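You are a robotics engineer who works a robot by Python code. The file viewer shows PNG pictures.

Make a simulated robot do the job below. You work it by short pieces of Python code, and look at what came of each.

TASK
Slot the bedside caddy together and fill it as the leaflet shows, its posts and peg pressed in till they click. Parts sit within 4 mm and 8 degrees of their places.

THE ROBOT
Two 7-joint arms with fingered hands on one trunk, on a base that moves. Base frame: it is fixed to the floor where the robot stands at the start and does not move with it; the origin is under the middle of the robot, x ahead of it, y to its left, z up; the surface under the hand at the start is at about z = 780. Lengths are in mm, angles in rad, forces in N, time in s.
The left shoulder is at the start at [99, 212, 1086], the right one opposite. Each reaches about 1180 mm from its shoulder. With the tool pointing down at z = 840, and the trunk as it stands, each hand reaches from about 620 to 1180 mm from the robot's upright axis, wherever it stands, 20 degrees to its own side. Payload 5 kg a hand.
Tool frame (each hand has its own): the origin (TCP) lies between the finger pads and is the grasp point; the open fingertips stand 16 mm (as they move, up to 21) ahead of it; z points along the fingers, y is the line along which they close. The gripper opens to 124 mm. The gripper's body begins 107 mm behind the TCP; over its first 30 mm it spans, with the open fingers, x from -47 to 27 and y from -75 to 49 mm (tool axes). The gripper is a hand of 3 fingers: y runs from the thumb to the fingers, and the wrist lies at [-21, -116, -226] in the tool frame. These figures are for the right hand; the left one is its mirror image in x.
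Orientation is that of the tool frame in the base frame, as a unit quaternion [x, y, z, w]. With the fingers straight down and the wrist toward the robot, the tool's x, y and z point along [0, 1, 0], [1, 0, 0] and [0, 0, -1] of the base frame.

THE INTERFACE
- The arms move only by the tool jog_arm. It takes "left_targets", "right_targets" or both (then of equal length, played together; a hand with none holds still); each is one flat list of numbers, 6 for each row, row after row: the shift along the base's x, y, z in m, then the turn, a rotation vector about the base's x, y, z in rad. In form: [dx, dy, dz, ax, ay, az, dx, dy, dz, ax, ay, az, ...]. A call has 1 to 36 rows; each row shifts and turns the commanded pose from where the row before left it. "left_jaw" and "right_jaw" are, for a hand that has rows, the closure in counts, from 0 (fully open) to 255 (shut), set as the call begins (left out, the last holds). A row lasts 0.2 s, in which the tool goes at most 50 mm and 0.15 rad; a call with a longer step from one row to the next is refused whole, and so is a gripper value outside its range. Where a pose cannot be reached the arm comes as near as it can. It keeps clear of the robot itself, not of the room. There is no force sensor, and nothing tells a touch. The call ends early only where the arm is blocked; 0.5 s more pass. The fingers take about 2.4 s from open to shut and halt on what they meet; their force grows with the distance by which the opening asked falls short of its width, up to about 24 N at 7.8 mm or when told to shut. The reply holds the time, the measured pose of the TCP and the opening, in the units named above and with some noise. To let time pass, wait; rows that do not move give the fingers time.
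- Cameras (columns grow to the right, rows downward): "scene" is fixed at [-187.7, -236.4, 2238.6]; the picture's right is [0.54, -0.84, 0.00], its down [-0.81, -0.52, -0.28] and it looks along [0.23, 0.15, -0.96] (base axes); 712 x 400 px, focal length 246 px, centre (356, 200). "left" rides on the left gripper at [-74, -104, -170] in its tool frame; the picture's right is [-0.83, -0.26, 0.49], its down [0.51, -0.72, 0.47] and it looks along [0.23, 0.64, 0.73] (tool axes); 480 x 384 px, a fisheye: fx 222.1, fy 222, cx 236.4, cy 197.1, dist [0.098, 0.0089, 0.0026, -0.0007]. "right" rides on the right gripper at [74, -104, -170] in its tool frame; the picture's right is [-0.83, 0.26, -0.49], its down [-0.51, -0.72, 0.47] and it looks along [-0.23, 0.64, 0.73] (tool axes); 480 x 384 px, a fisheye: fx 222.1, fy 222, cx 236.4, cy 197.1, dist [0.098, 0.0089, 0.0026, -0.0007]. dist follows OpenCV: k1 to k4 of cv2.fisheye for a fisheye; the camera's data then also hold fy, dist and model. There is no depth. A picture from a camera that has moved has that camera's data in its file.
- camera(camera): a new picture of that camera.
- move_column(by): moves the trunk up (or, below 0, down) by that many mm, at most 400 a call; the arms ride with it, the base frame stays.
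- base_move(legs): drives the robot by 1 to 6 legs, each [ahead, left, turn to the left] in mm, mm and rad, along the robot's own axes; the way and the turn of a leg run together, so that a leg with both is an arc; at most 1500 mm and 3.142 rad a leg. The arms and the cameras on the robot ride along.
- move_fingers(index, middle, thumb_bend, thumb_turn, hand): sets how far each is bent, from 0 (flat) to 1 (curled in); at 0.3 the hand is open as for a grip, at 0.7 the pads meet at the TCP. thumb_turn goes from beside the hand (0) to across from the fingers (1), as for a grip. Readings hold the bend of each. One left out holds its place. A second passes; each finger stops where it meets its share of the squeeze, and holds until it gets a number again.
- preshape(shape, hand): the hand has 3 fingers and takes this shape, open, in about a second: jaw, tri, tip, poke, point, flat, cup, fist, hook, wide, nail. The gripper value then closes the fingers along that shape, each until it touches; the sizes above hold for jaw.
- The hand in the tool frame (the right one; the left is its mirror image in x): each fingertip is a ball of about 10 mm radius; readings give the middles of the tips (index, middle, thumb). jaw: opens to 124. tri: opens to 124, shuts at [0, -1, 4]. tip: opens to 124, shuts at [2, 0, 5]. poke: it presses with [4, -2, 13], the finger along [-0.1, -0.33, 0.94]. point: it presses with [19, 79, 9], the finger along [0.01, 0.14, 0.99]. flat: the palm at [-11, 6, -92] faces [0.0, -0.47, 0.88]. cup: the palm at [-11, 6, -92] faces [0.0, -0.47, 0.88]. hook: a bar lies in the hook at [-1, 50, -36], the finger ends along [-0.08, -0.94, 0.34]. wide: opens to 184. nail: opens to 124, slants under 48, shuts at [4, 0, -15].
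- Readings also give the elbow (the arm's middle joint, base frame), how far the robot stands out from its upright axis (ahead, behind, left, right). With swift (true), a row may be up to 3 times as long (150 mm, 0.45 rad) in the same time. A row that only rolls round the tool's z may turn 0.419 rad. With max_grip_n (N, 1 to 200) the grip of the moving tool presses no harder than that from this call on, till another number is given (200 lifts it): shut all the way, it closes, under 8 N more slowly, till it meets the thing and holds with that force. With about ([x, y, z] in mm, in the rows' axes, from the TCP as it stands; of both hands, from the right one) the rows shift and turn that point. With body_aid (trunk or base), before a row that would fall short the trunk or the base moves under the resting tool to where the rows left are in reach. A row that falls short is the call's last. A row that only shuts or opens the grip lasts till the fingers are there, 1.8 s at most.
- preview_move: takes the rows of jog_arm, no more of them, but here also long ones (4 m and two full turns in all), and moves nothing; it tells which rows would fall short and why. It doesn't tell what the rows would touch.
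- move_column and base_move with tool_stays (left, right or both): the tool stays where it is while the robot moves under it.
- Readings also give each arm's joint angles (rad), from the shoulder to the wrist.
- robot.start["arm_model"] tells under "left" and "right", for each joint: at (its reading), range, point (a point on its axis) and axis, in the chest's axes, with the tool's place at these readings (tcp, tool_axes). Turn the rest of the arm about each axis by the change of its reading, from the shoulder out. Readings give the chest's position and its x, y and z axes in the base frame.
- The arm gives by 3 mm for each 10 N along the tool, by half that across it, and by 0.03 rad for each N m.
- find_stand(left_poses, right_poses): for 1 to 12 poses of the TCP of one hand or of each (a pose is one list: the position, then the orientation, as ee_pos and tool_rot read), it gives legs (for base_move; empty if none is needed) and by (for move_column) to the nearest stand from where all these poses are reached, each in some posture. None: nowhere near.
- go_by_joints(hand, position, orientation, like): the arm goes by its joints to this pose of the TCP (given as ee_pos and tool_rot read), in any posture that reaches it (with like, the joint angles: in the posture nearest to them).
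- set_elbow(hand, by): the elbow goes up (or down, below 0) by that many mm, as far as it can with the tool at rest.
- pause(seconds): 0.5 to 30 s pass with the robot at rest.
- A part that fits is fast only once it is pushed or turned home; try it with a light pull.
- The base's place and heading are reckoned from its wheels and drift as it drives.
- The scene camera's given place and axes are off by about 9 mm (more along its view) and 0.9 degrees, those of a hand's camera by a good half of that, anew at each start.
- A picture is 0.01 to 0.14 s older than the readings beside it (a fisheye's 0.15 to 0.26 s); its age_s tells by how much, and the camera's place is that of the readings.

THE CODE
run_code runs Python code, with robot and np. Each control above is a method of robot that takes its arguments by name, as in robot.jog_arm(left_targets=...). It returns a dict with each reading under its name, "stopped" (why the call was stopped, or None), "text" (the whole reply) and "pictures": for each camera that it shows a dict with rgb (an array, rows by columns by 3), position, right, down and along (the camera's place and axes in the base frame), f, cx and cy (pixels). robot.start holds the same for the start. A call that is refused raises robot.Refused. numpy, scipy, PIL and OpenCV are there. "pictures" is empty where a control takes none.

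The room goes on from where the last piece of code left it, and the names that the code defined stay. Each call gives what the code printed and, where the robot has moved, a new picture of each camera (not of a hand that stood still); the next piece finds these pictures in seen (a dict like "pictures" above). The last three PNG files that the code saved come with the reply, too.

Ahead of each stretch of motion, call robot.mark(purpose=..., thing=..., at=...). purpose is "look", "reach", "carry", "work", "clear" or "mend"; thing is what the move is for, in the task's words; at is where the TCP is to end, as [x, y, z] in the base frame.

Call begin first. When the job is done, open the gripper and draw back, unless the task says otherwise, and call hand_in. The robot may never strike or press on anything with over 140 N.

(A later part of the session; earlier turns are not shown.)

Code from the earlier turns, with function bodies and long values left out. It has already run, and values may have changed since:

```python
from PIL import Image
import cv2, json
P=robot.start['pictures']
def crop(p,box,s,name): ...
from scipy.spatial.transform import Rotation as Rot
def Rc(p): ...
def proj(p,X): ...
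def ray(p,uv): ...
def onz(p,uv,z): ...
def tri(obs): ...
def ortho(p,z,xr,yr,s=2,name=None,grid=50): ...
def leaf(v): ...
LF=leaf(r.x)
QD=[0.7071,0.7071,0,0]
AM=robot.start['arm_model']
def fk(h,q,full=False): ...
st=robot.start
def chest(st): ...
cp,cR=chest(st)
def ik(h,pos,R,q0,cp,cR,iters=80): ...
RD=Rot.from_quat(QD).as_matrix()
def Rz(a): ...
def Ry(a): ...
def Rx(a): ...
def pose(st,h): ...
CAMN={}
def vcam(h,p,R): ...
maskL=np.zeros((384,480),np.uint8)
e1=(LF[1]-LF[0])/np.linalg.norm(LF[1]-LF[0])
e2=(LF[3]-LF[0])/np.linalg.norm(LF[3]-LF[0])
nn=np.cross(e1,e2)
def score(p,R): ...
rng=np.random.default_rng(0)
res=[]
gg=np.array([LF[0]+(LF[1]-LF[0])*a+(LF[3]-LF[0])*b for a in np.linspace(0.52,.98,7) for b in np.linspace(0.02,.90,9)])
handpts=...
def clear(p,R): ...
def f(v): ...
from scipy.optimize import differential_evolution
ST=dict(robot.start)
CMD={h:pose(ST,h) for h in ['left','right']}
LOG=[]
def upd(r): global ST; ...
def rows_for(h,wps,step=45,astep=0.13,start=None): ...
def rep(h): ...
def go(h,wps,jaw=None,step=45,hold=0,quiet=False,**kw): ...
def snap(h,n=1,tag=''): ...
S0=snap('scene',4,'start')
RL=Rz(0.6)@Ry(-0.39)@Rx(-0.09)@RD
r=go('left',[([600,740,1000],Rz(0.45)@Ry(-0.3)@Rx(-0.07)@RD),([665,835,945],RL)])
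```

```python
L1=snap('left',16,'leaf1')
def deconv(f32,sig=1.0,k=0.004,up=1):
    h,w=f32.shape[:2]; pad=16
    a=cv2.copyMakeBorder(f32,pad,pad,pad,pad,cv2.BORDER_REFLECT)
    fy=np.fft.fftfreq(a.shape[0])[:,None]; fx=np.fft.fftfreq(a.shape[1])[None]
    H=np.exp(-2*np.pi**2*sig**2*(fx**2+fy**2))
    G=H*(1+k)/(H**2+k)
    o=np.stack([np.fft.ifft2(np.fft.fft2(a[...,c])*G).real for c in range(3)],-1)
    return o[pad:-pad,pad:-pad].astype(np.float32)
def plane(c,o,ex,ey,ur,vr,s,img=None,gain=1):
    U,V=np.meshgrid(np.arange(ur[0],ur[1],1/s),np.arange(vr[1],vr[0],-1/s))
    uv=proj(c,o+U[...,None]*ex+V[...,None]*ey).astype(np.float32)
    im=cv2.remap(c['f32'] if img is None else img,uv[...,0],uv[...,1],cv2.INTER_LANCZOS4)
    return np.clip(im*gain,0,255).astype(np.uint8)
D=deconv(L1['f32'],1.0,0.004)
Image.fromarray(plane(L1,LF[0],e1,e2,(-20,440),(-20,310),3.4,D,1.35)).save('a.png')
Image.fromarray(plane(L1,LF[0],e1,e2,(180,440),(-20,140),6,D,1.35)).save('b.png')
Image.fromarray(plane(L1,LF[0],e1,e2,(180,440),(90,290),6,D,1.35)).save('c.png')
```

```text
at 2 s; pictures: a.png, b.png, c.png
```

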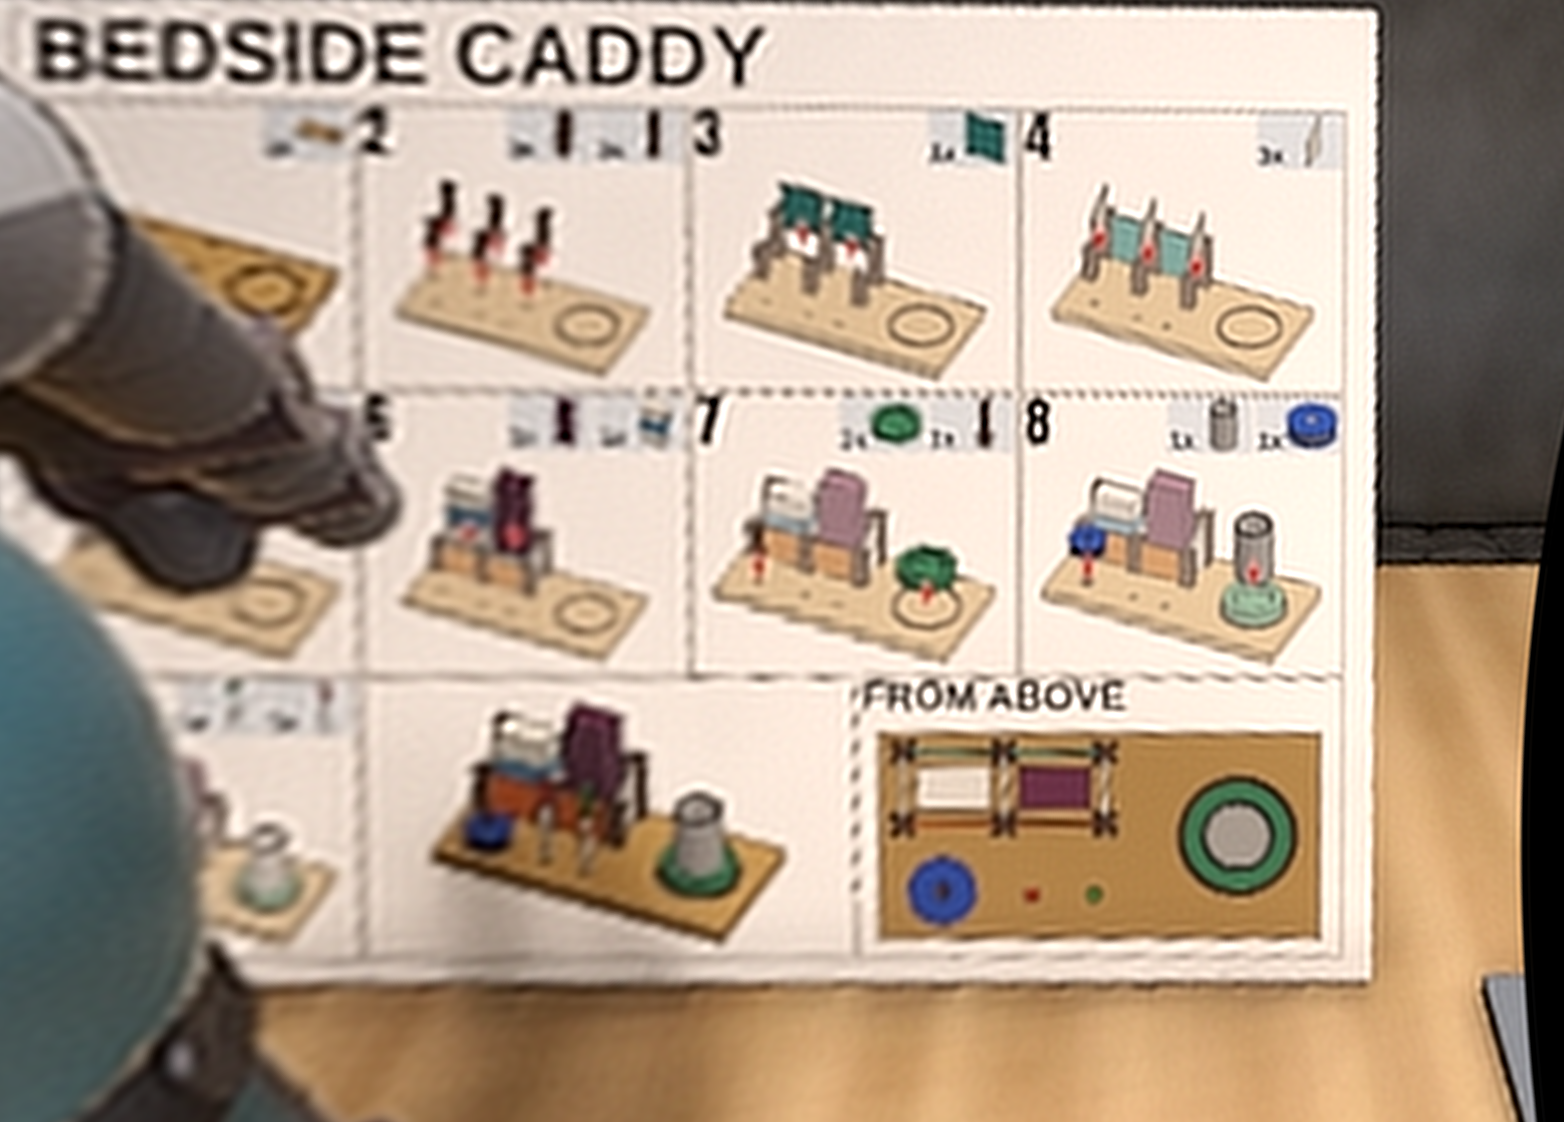

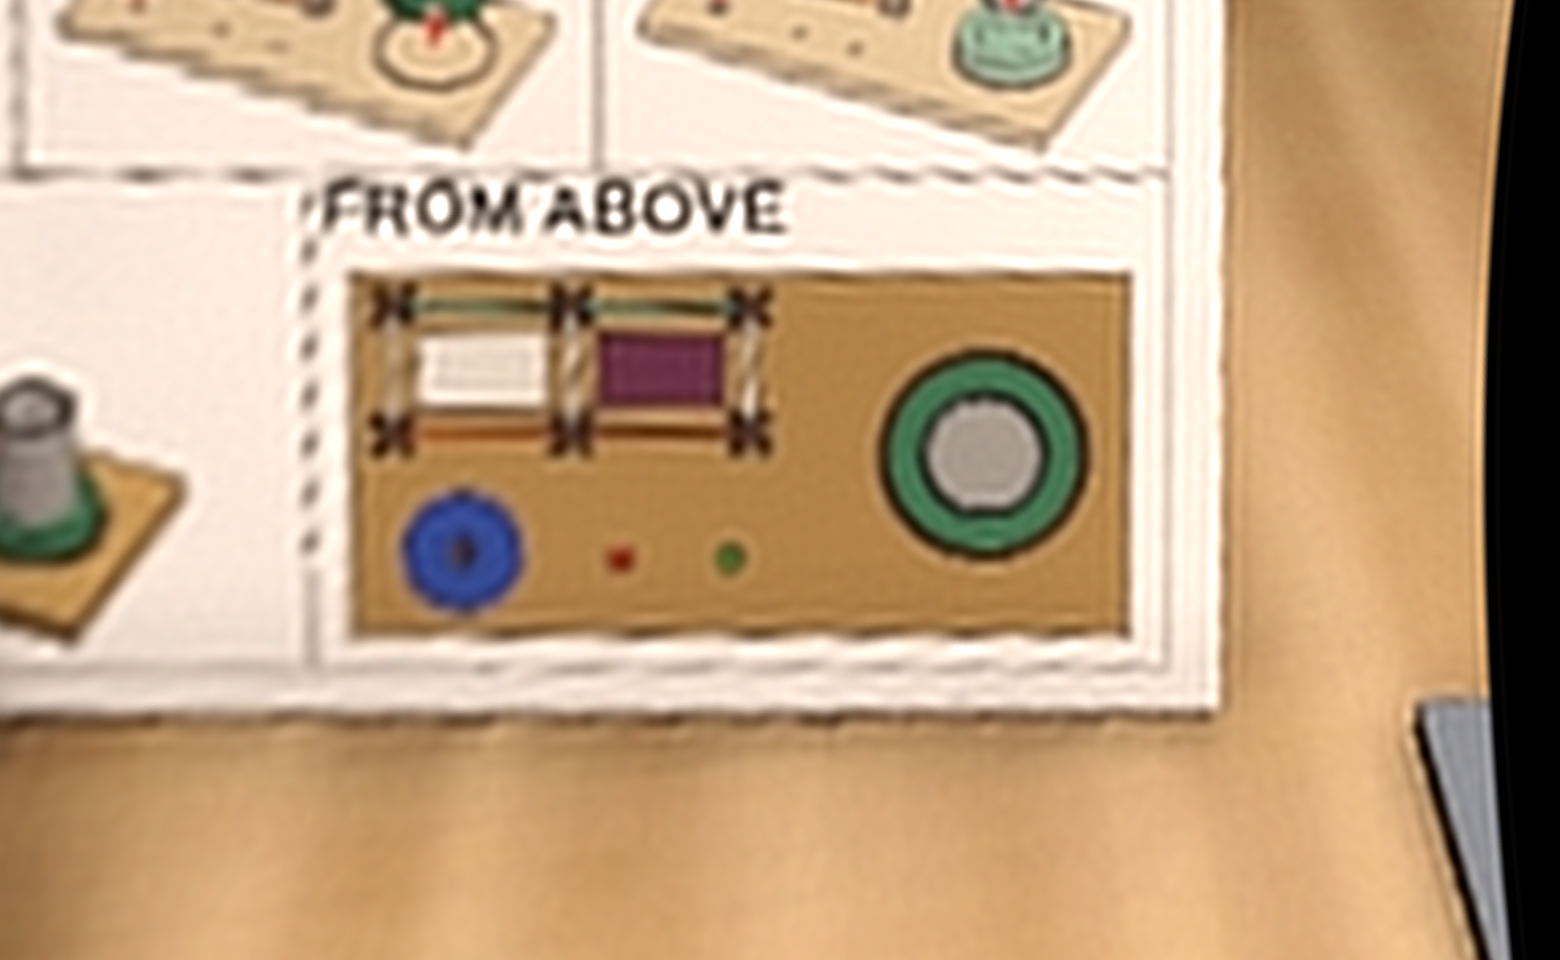

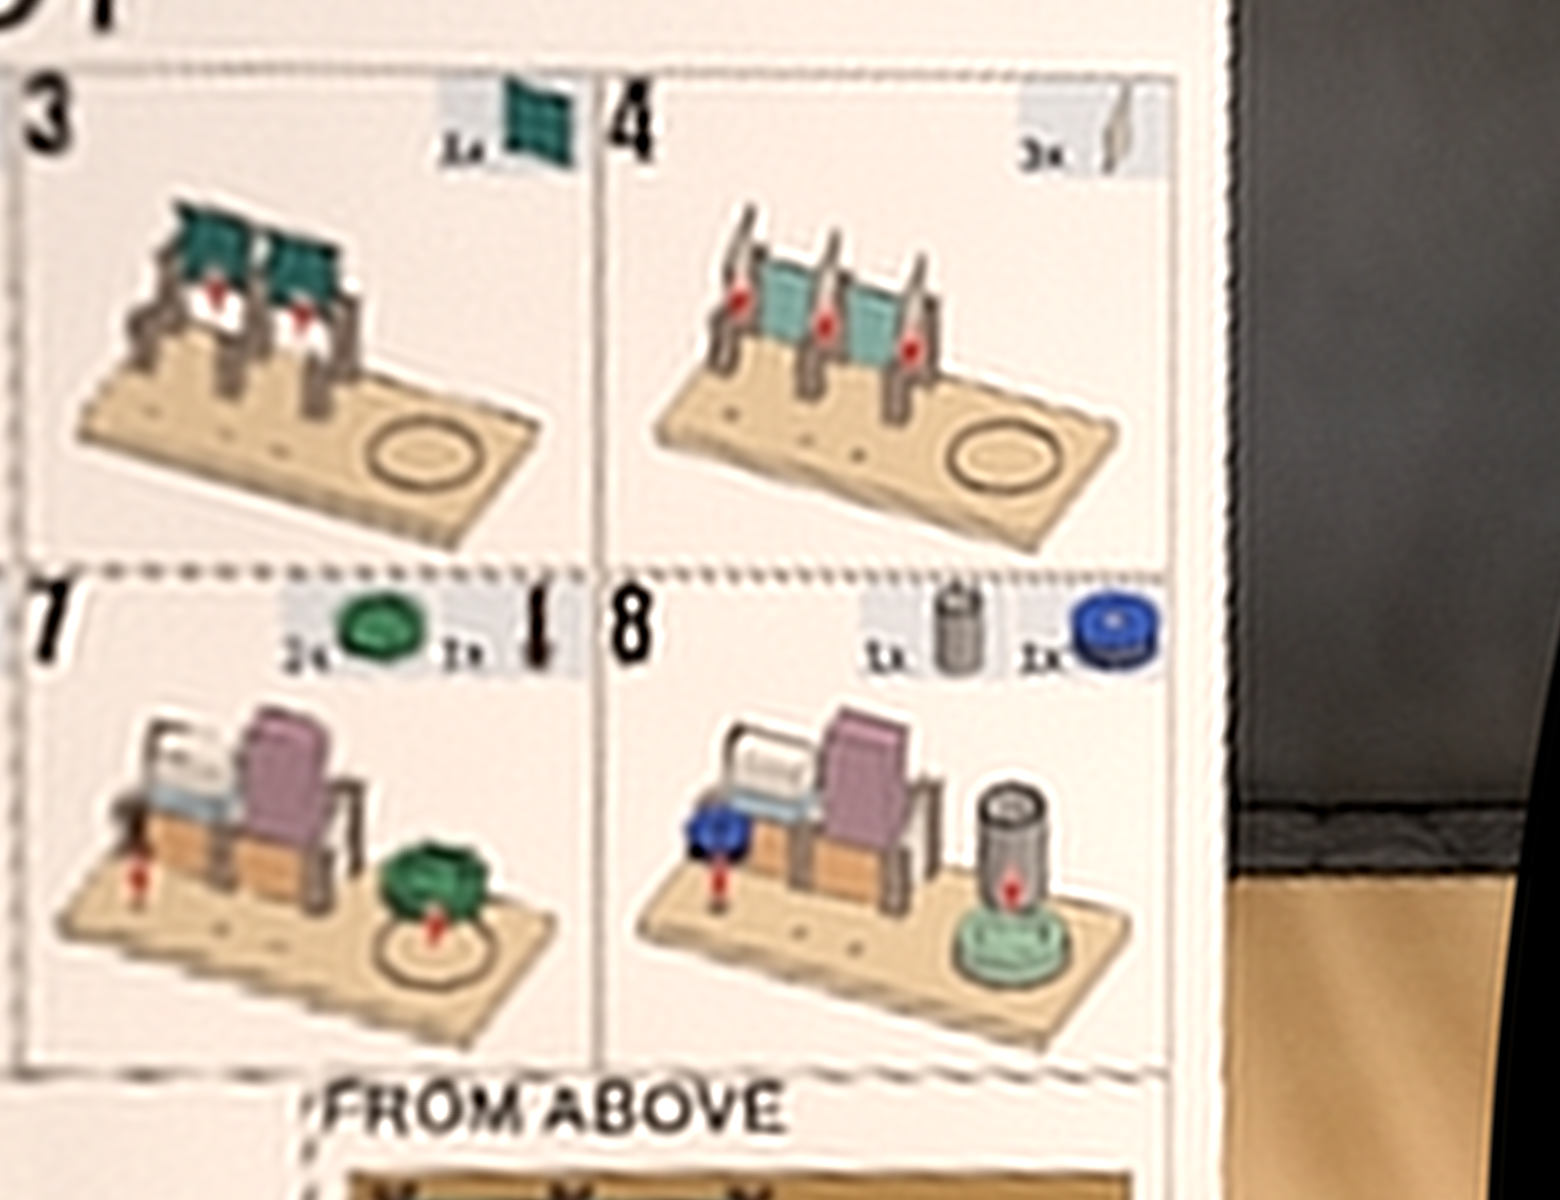

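```python
Image.fromarray(plane(L1,LF[0],e1,e2,(0,260),(0,290),4.5,deconv(L1['f32'],0.9,0.01),1.35)).save('a.png')
cp,cR=chest(ST)
lo,hi=np.array(AM['right']['range']).T
tasks=[('rackL',655,375,860,0,0),('rackR',655,-10,900,0,0),('rackLup',655,375,980,0,0),('hole',545,395,870,0,0),('hole2',483,225,840,0,0),('peg',425,355,830,0,0),('pen',425,230,950,0,0),
 ('pan1',405,525,860,0,0),('pan2',705,525,860,0,0),('pan2up',705,525,980,0,0),('div+',515,395,860,1.57,0),('div-',515,395,860,-1.57,0),('div+',515,225,950,1.57,0),('div-',515,225,950,-1.57,0),
 ('coaster',425,-45,795,0,0),('ring',470,110,810,0,0),('box',590,-50,880,-1.3,0),('box',590,-50,880,1.8,0),('case+',470,-170,810,1.57,0),('case-',470,-170,810,-1.57,0)]
for bx,by in [(0,0),(-150,200),(-200,300),(-250,300),(-250,400),(-300,300),(-300,400),(-350,350)]:
    c=cp+[bx,by,0]; q0,e=ik('right',np.array(ST['right_ee_pos'])+[bx+100,by,-100],RD,ST['right_joint angles'],c,cR)
    out=[]
    for n,x,y,z,yaw,pit in tasks:
        q,e=ik('right',[x,y,z],RD,q0,c,cR)
        if yaw: q,e=ik('right',[x,y,z],Rz(yaw/2)@RD,q,c,cR);q,e=ik('right',[x,y,z],Rz(yaw)@RD,q,c,cR)
        m=np.minimum(q-lo,hi-q); out.append(f"{n}:{'X' if e>2e-3 else ''}{m.min():.2f}j{m.argmin()+1}")
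    print(bx,by,' '.join(out))
```

```text
0 0 rackL:0.19j6 rackR:0.16j6 rackLup:0.11j6 hole:0.05j6 hole2:0.03j6 peg:0.02j6 pen:0.02j6 pan1:X0.00j2 pan2:X0.00j2 pan2up:X0.00j2 div+:0.37j2 div-:X0.00j2 div+:0.49j4 div-:X0.00j1 coaster:X0.00j4 ring:0.01j6 box:0.00j6 box:0.47j4 case+:0.11j4 case-:X0.00j6
-150 200 rackL:0.35j6 rackR:0.51j6 rackLup:0.25j6 hole:0.18j6 hole2:0.17j6 peg:0.03j6 pen:0.00j6 pan1:0.02j6 pan2:0.23j2 pan2up:0.20j2 div+:0.73j2 div-:0.00j7 div+:0.60j6 div-:0.00j6 coaster:0.04j4 ring:0.16j4 box:0.00j6 box:0.40j6 case+:0.66j4 case-:0.02j6
-200 300 rackL:0.44j6 rackR:0.63j6 rackLup:0.33j6 hole:0.27j6 hole2:0.31j4 peg:0.15j6 pen:0.12j6 pan1:0.05j6 pan2:0.39j2 pan2up:0.37j2 div+:0.77j6 div-:0.00j6 div+:0.54j6 div-:0.01j6 coaster:0.21j4 ring:0.25j4 box:0.00j6 box:0.27j6 case+:0.52j6 case-:0.00j6
-250 300 rackL:0.51j6 rackR:0.66j6 rackLup:0.40j6 hole:0.34j6 hole2:0.38j6 peg:0.22j6 pen:0.18j6 pan1:0.13j6 pan2:0.33j2 pan2up:0.30j2 div+:0.74j6 div-:0.01j6 div+:0.52j6 div-:0.01j6 coaster:0.33j4 ring:0.38j4 box:0.01j6 box:0.23j6 case+:0.46j6 case-:0.00j6
-250 400 rackL:0.53j6 rackR:0.73j6 rackLup:0.42j6 hole:0.37j6 hole2:0.41j4 peg:0.30j6 pen:0.28j4 pan1:0.13j6 pan2:0.53j2 pan2up:0.49j6 div+:0.70j6 div-:0.01j6 div+:0.46j6 div-:0.02j6 coaster:0.44j4 ring:0.40j4 box:0.01j6 box:0.12j6 case+:0.34j6 case-:0.03j6
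-300 300 rackL:0.59j6 rackR:0.70j6 rackLup:0.48j6 hole:0.41j6 hole2:0.44j6 peg:0.29j6 pen:0.24j6 pan1:0.21j6 pan2:0.22j2 pan2up:0.19j2 div+:0.70j6 div-:0.00j6 div+:0.49j6 div-:0.01j6 coaster:0.46j4 ring:0.51j4 box:0.00j6 box:0.19j6 case+:0.40j6 case-:0.00j6
-300 400 rackL:0.60j6 rackR:0.75j6 rackLup:0.49j6 hole:0.44j6 hole2:0.53j6 peg:0.36j6 pen:0.34j6 pan1:0.21j6 pan2:0.45j2 pan2up:0.42j2 div+:0.66j6 div-:0.00j6 div+:0.43j6 div-:0.00j6 coaster:0.56j4 ring:0.53j4 box:0.07j6 box:0.09j6 case+:0.28j6 case-:0.04j6
-350 350 rackL:0.63j2 rackR:0.76j6 rackLup:0.57j6 hole:0.49j6 hole2:0.53j6 peg:0.39j6 pen:0.34j6 pan1:0.28j6 pan2:0.17j2 pan2up:X0.06j2 div+:0.64j6 div-:0.01j6 div+:0.43j6 div-:0.00j6 coaster:0.63j4 ring:0.66j4 box:0.09j6 box:X0.09j4 case+:0.29j6 case-:0.01j6
at 2 s; pictures: a.png
```

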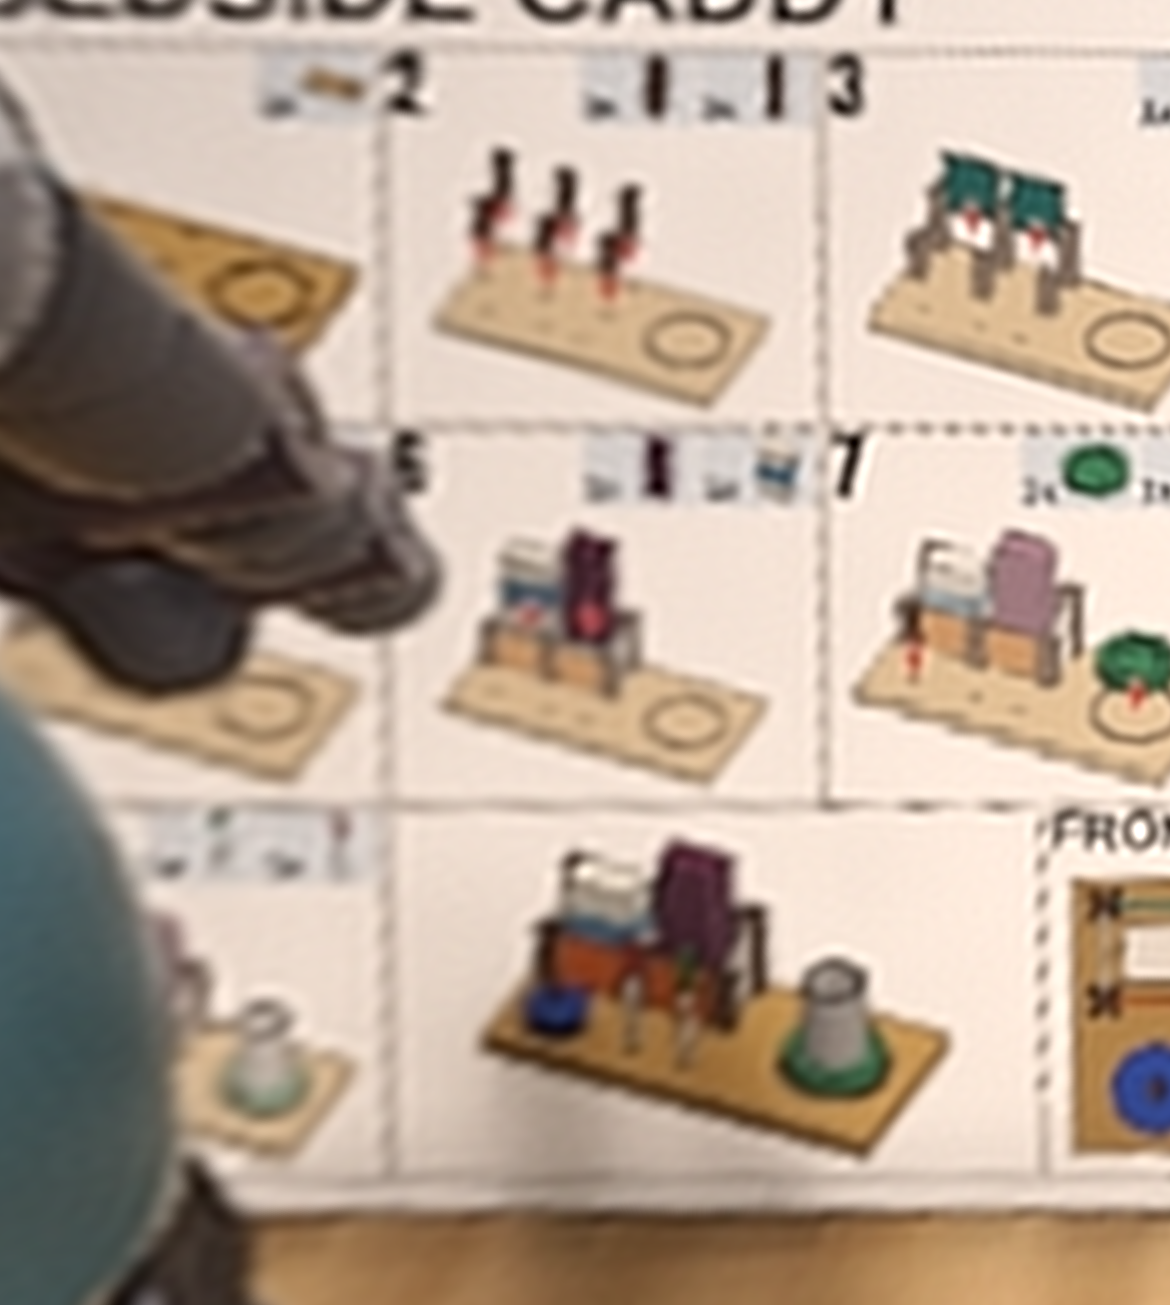

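```python
for n,uv,z in [('door',(165,88),0),('door2',(215,38),0),('deskleg',(175,127),0),('desk',(112,68),750),('bed',(165,290),500),('bed2',(330,395),500),('chair',(195,283),0),('cab',(128,287),750),('bin',(376,362),250),('tableL',(226,108),780),('tableR',(404,204),780),('shelf',(472,90),1200),('night',(395,333),550)]:
    print(n,onz(S0,uv,z))
```

```text
door [ 302.46 2552.71    0.  ]
door2 [1126.63 2566.22    0.  ]
deskleg [   7.22 2116.17    0.  ]
desk [  54.52 2079.65  750.  ]
bed [-974.95  767.87  500.  ]
bed2 [-870.75 -489.78  500.  ]
chair [-1020.35   879.85     0.  ]
cab [-964.19  813.02  750.  ]
bin [-630.35 -688.3   250.  ]
tableL [ 239.27 1106.05  780.  ]
tableR [ 304.96 -270.55  780.  ]
shelf [ 867.39 -254.89 1200.  ]
night [-366.43 -637.3   550.  ]
at 2 s; pictures: none, as the robot has not moved
```

```python
robot.mark(purpose='reach',thing='tall post',at=[388,322,1092])
r=upd(robot.base_move(legs=[[-250,380,0]])); print(r['text'])
for h in CMD: CMD[h]=pose(ST,h)
```

```text
t: 6.6
left_ee_pos: [409.8, 1228.0, 944.8]
left_tool_rot: [0.463, 0.864, 0.151, 0.129]
left_opening: 123.6
left_shape: jaw
left_bend: [0.3, 0.3, 0.3, 0.97]
left_fingertips: [[-8.6, 70.9, 3.7], [15.1, 72.1, 4.5], [0.0, -71.5, 1.2]]
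left_joint angles: [0.473, 1.145, 0.681, 1.682, 0.826, -1.084, 0.428]
left_elbow: [-152.4, 1048.1, 906.7]
right_ee_pos: [390.0, 336.6, 1092.7]
right_tool_rot: [0.707, 0.707, -0.001, 0.0]
right_opening: 123.7
right_shape: jaw
right_bend: [0.3, 0.3, 0.3, 0.97]
right_fingertips: [[8.7, 71.1, 4.3], [-15.1, 71.4, 5.0], [0.1, -71.6, 2.1]]
right_joint angles: [2.161, 0.6, -0.939, 2.15, 1.176, -2.012, 1.281]
right_elbow: [263.9, -59.9, 1086.8]
trunk travel left (down, up): [-274.0, 290.0]
robot x, y, heading: [-252.7, 391.8, 0.001]
stands out: [739.0, 297.0, 903.0, 550.0]
chest position: [-168.1, 392.4, 1097.0]
chest axes: [[0.8066, 0.0026, -0.5911], [-0.0029, 1.0, 0.0004], [0.5911, 0.0014, 0.8066]]
at 7 s; pictures: scene, right, left
```

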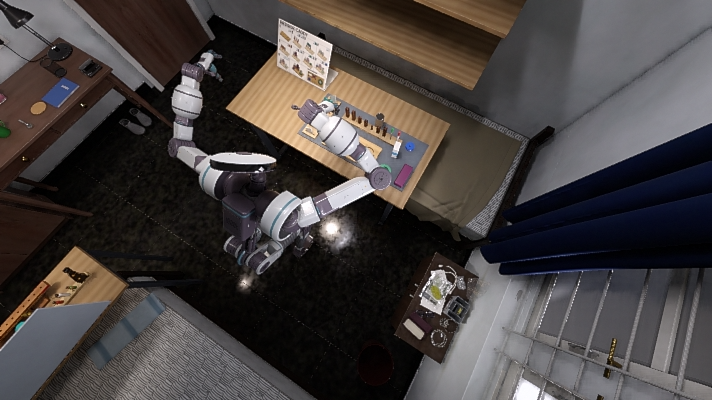

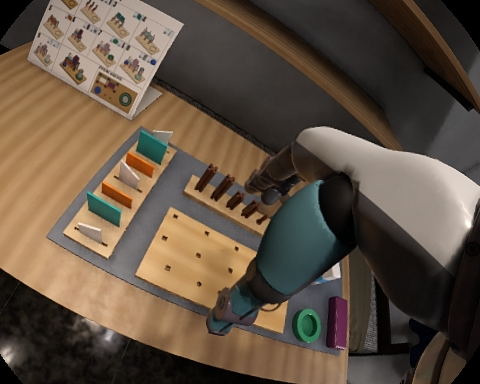

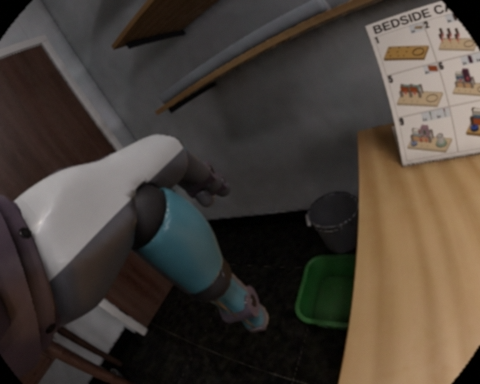

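```python
L2=snap('left',12,'leaf2'); R1=snap('right',8,'stand')
Image.fromarray(plane(L2,LF[0],e1,e2,(-30,200),(-20,300),3.5,deconv(L2['f32'],0.9,0.006),1.4)).save('a.png')
ortho(R1,795,(340,780),(-250,620),1.8,'b.png')
crop(R1,(40,110,280,330),6,'c.png')
```

```text
at 7 s; pictures: a.png, b.png, c.png
```

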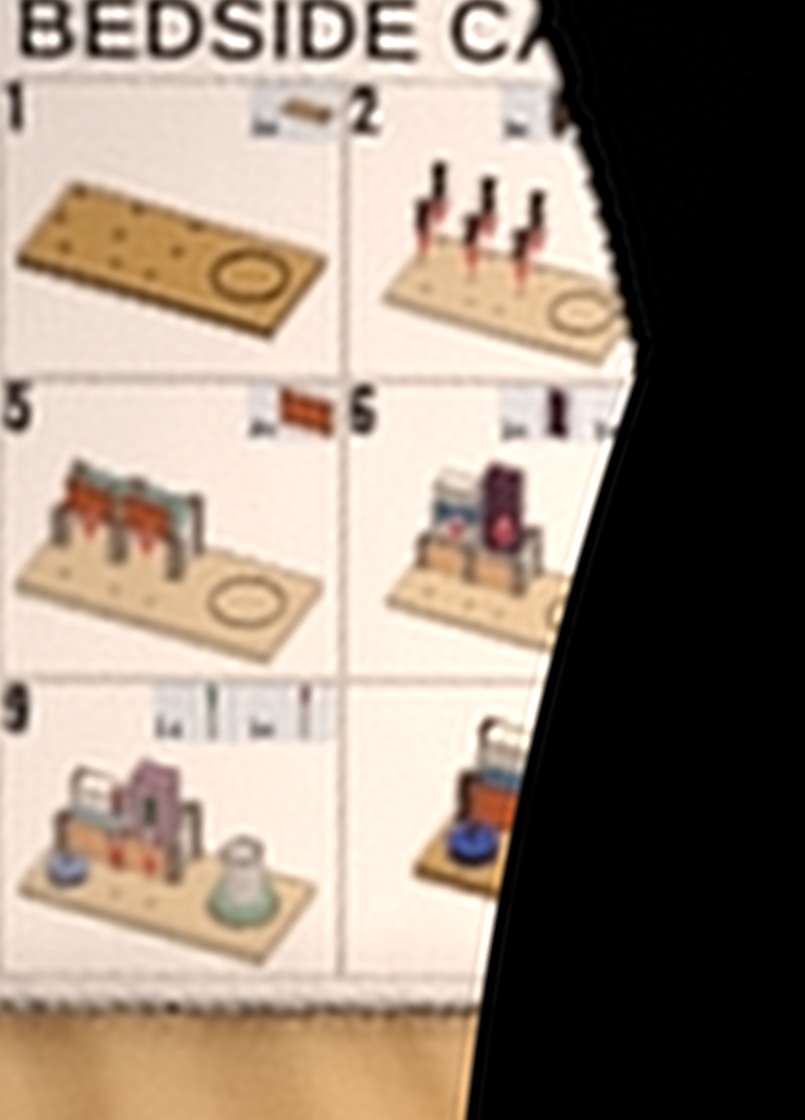

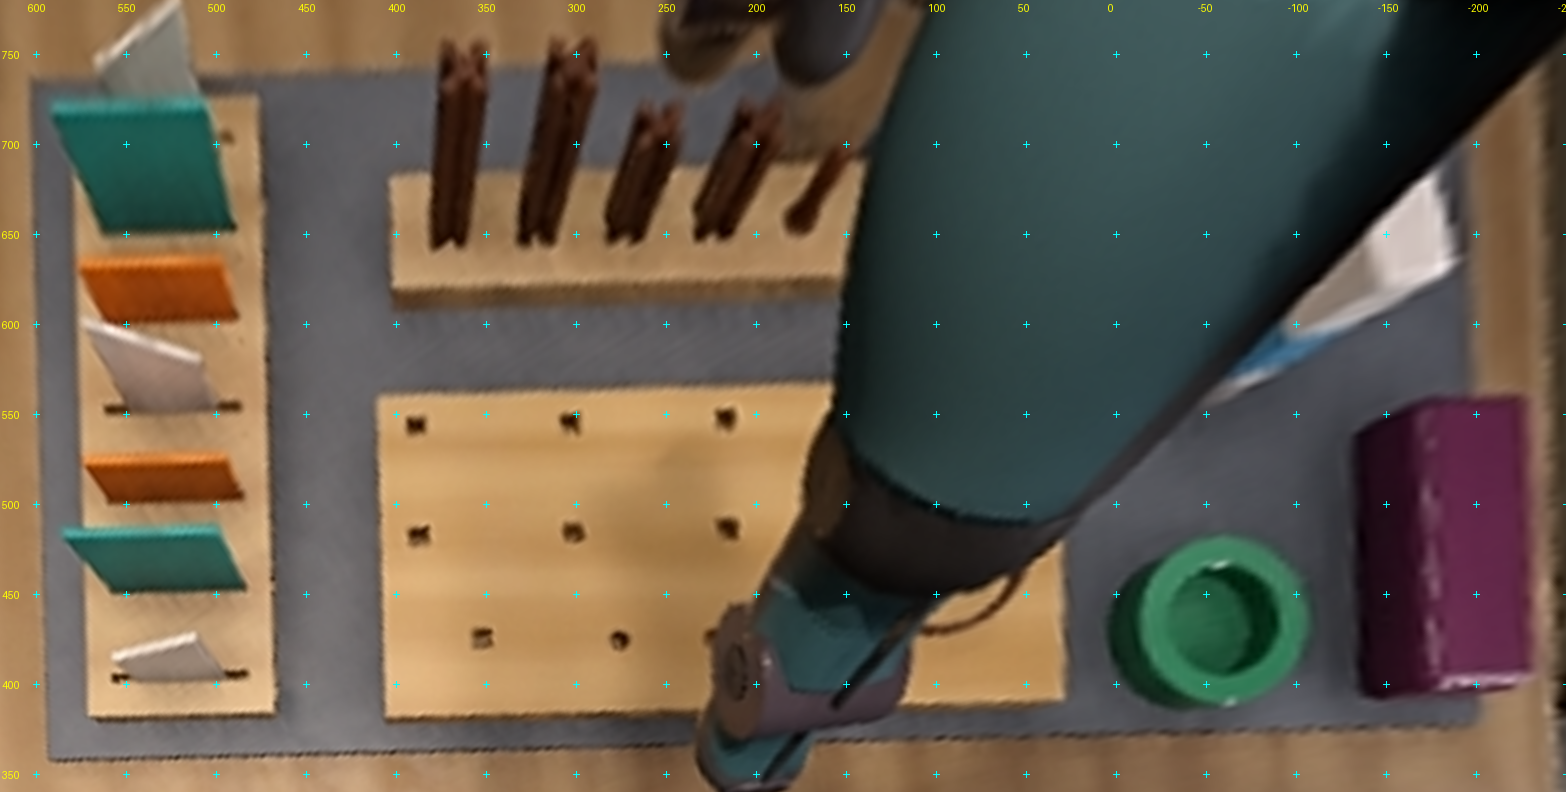

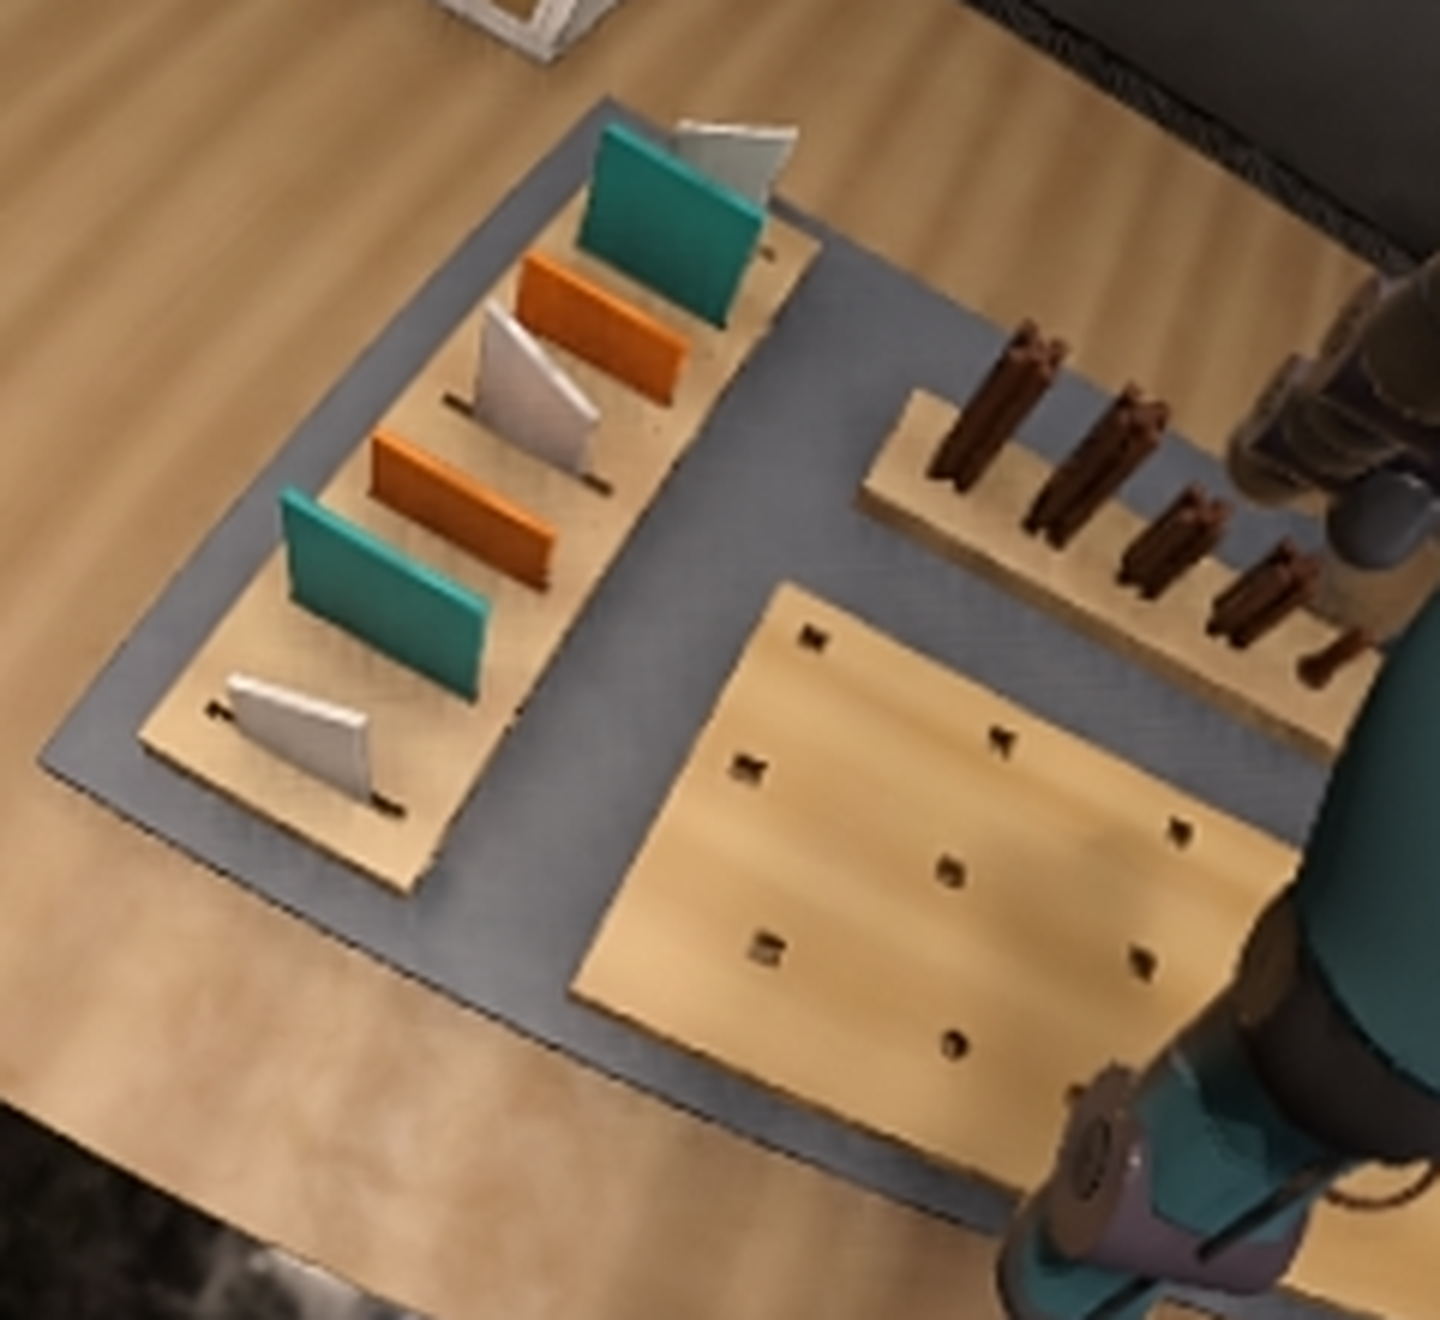

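```python
robot.mark(purpose='reach',thing='tall post',at=[655,368,870])
r=upd(robot.preshape(shape='tip',hand='right')); print(ST['right_fingertips'],ST['right_bend'],ST['right_opening'])
R2=snap('right',6,'tipopen')
r=go('right',[([545,270,915],Rz(0.6)@RD)],jaw=140)
print(ST['right_fingertips'],ST['right_bend'],ST['right_opening'],ST['right_elbow'])
R3=snap('right',8,'A')
crop(R3,(0,0,480,384),3,'a.png')
```

```text
[[0.5, 66.6, 4.6], [-12.4, -3.8, -51.9], [0.1, -71.6, 2.1]] [0.32, 0.9, 0.3, 0.97] 119.0
right t 9.2 pos [543.8 271.8 912.9] err [-1.2  1.8 -2.1] rot err(deg) [0.05 0.1  0.24] open 53.1 q [ 1.91  0.8  -1.07  1.84  1.22 -1.29  0.36]
[[-0.4, 34.6, 5.5], [-12.8, -4.1, -56.9], [-0.3, -38.2, 2.7]] [0.53, 0.93, 0.52, 1.0] 53.1 [197.0, -140.4, 1001.7]
at 9 s; pictures: scene, right, a.png
```

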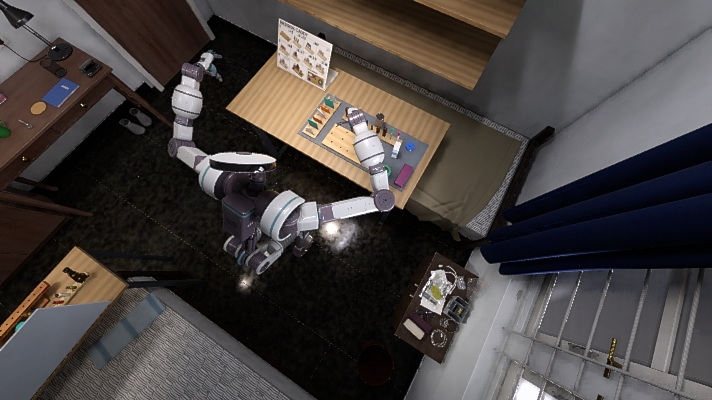

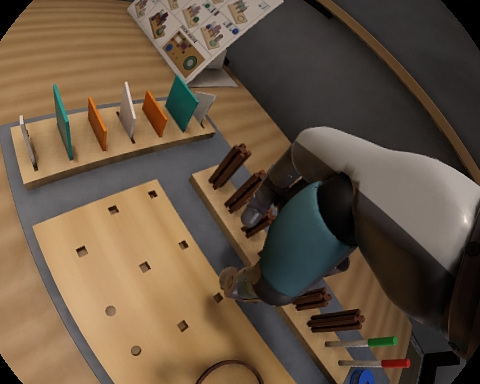

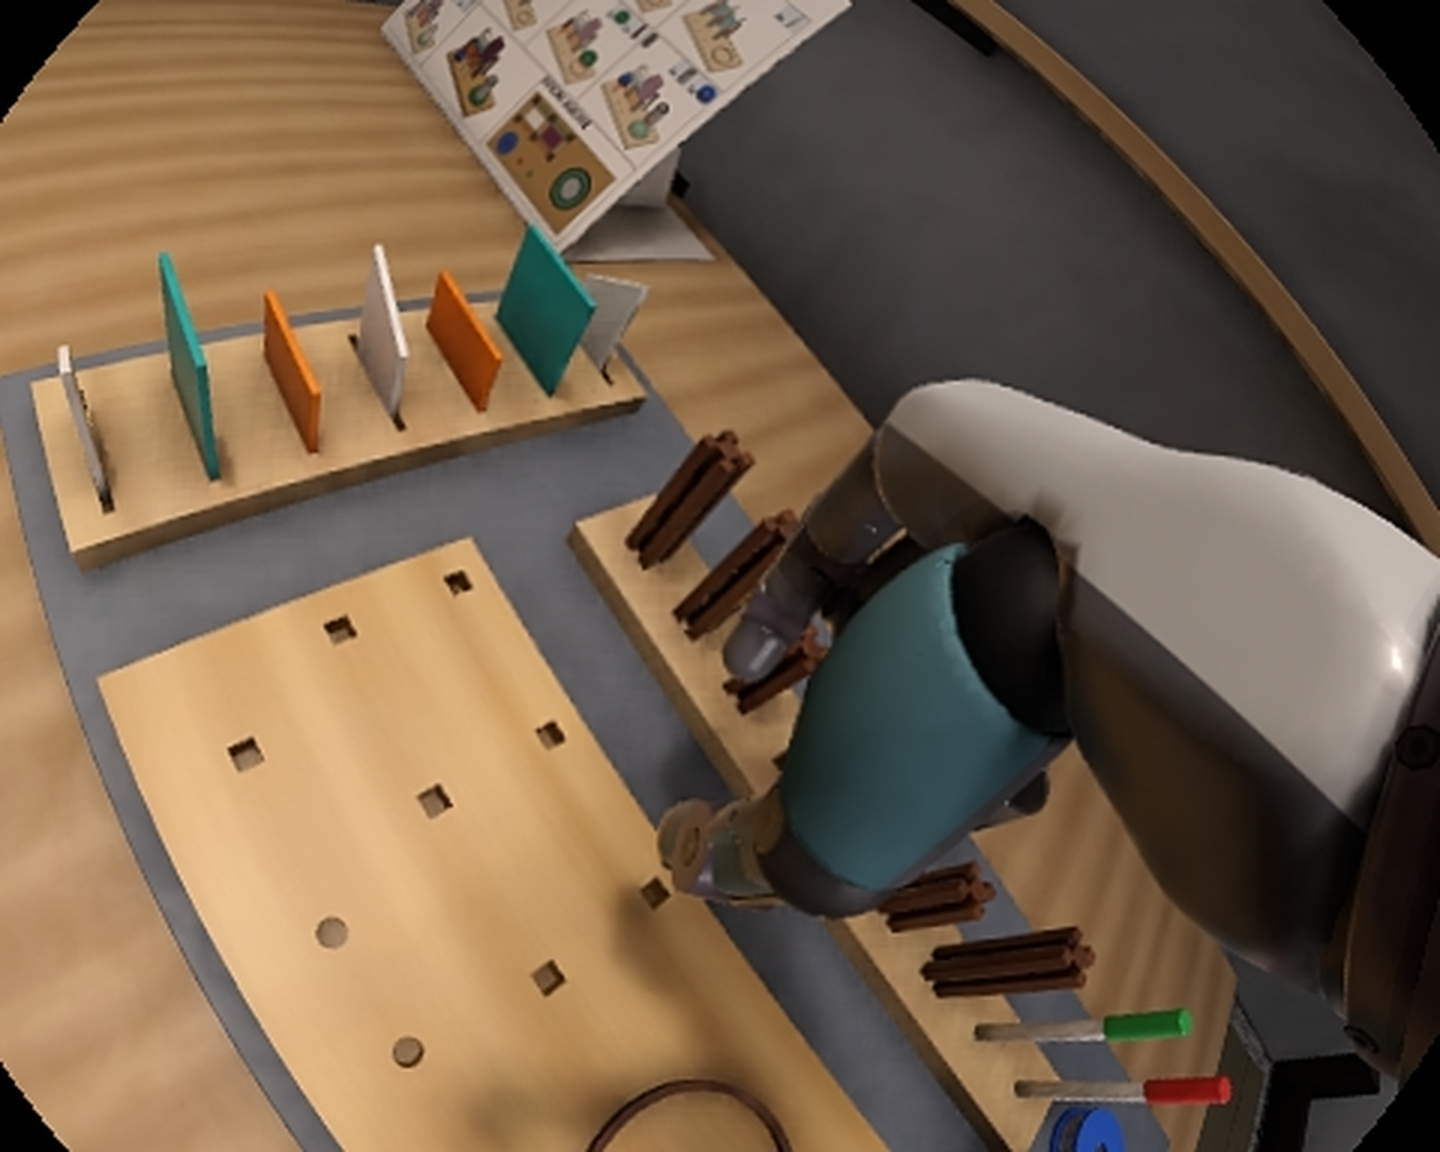

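```python
for i in range(5):
    c=robot.camera(camera='right')['pictures']['right']; print(c['position'],np.round(c['along'],4).tolist(),c['age_s'])
print(R3['position'])
pts={'bTL':((40+785/6,110+581/6),(470/3,537/3)),'bBL':((40+568/6,110+992/6),(97/3,679/3)),
'h11':((40+814/6,110+638/6),(458/3,583/3)),'h21':((40+748/6,110+769/6),(340/3,629/3)),'hp':((40+766/6,110+948/6),(245/3,754/3)),
'h12':((40+1001/6,110+741/6),(551/3,735/3)),'h22':((40+950/6,110+872/6),(435/3,801/3)),'h13':((40+1180/6,110+831/6),(653/3,892/3)),'h23':((40+1142/6,110+963/6),(548/3,977/3)),
'post1top':((40+1036/6,110+347/6),(727/3,451/3)),'rack':((40+861/6,110+485/6),(574/3,524/3)),'prack':((40+409/6,110+888/6),(76/3,552/3)),'prack2':((40+822/6,110+242/6),(646/3,397/3)),
'teal1':((40+288/6,110+489/6),(165/3,257/3)),'teal1r':((40+486/6,110+603/6),(201/3,363/3)),'or1':((40+551/6,110+533/6),(315/3,393/3))}
for k,(a,b) in pts.items():
    print(k,*tri([(R1,np.array(a)-.5),(R3,np.array(b)-.5)]))
```

```text
[ 417.4  273.6 1084.4] [0.6565, 0.1738, -0.734] 0.21
[ 417.4  273.6 1084.4] [0.6565, 0.1738, -0.734] 0.21
[ 417.4  273.6 1084.4] [0.6565, 0.1738, -0.734] 0.21
[ 417.4  273.6 1084.4] [0.6565, 0.1738, -0.734] 0.21
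[ 417.4  273.6 1084.4] [0.6565, 0.1738, -0.734] 0.21
[ 417.4  273.6 1084.4]
bTL [548.31 410.11 815.14] [array([-0., -0.]), array([0.1, 0. ])]
bBL [378.74 406.48 805.05] [array([-0. , -0.1]), array([-0.1,  0.2])]
h11 [532.67 389.84 814.8 ] [array([-0.1,  0.3]), array([ 0.4, -0.3])]
h21 [475.32 388.35 812.25] [array([-0., -0.]), array([0. , 0.1])]
hp [421.44 354.72 809.6 ] [array([-0., -0.]), array([0. , 0.1])]
h12 [535.12 308.08 814.53] [array([ 0. , -0.3]), array([-0.3,  0.5])]
h22 [478.53 306.05 810.51] [array([-0.1, -0.4]), array([-0.3,  0.6])]
h13 [534.23 228.7  821.72] [array([-0.1, -0.5]), array([-0.3,  0.8])]
h23 [481.19 223.39 810.67] [array([-0.3, -0.7]), array([-0.3,  1.4])]
post1top [640.75 375.02 898.52] [array([-0.4,  0.3]), array([ 0.9, -0.2])]
rack [608.75 403.37 809.31] [array([-0.1,  0.1]), array([ 0.3, -0.1])]
prack [383.86 467.28 801.93] [array([-0. ,  0.1]), array([ 0.2, -0.1])]
prack2 [708.47 475.48 812.89] [array([-0.6,  0.6]), array([ 1.1, -0.4])]
teal1 [448.53 553.6  876.61] [array([-0.4,  1. ]), array([ 1.3, -0.9])]
teal1r [450.32 483.87 878.42] [array([-0.2,  0.8]), array([ 1. , -0.8])]
or1 [498.24 486.3  846.74] [array([-0.2,  0.5]), array([ 0.7, -0.5])]
at 9 s; pictures: none, as the robot has not moved
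```

```python
r=go('right',[([600,325,935],Rz(0.3)@RD),([648,370,930],RD)])
R4=snap('right',8,'B')
crop(R4,(0,0,480,384),3,'a.png')
for c in LOG:
    if c['h']=='right':
        p,R=pose(c['st'],'right'); print(c['tag'],R.T@(c['position']-p),np.degrees(Rot.from_matrix(CAMN['right'][1].T@Rc(c)@R).as_rotvec()), c['st']['right_tool_rot'])
```

```text
right t 11.0 pos [644.7 370.9 930.9] err [-3.3  0.9  0.9] rot err(deg) [-0.08 -0.24  0.  ] open 55.3 q [ 2.03  0.46 -1.17  1.57  0.86 -1.54  0.97]
start [  74.2 -103.2 -170.6] [-0. -0.  0.] [0.707, 0.707, 0.0, 0.0]
stand [  73.26 -104.74 -169.16] [ 0.19 -0.11  0.24] [0.707, 0.707, -0.001, 0.0]
tipopen [  74.1 -105.  -170.4] [ 0.06 -0.05  0.23] [0.707, 0.707, 0.0, 0.0]
A [  73.59 -103.16 -171.27] [ 0.01 -0.05  0.16] [0.465, 0.886, 0.0, -0.001]
B [  73.36 -103.58 -169.94] [-0.01 -0.21  0.29] [0.707, 0.707, 0.001, 0.002]
at 11 s; pictures: scene, right, a.png
```

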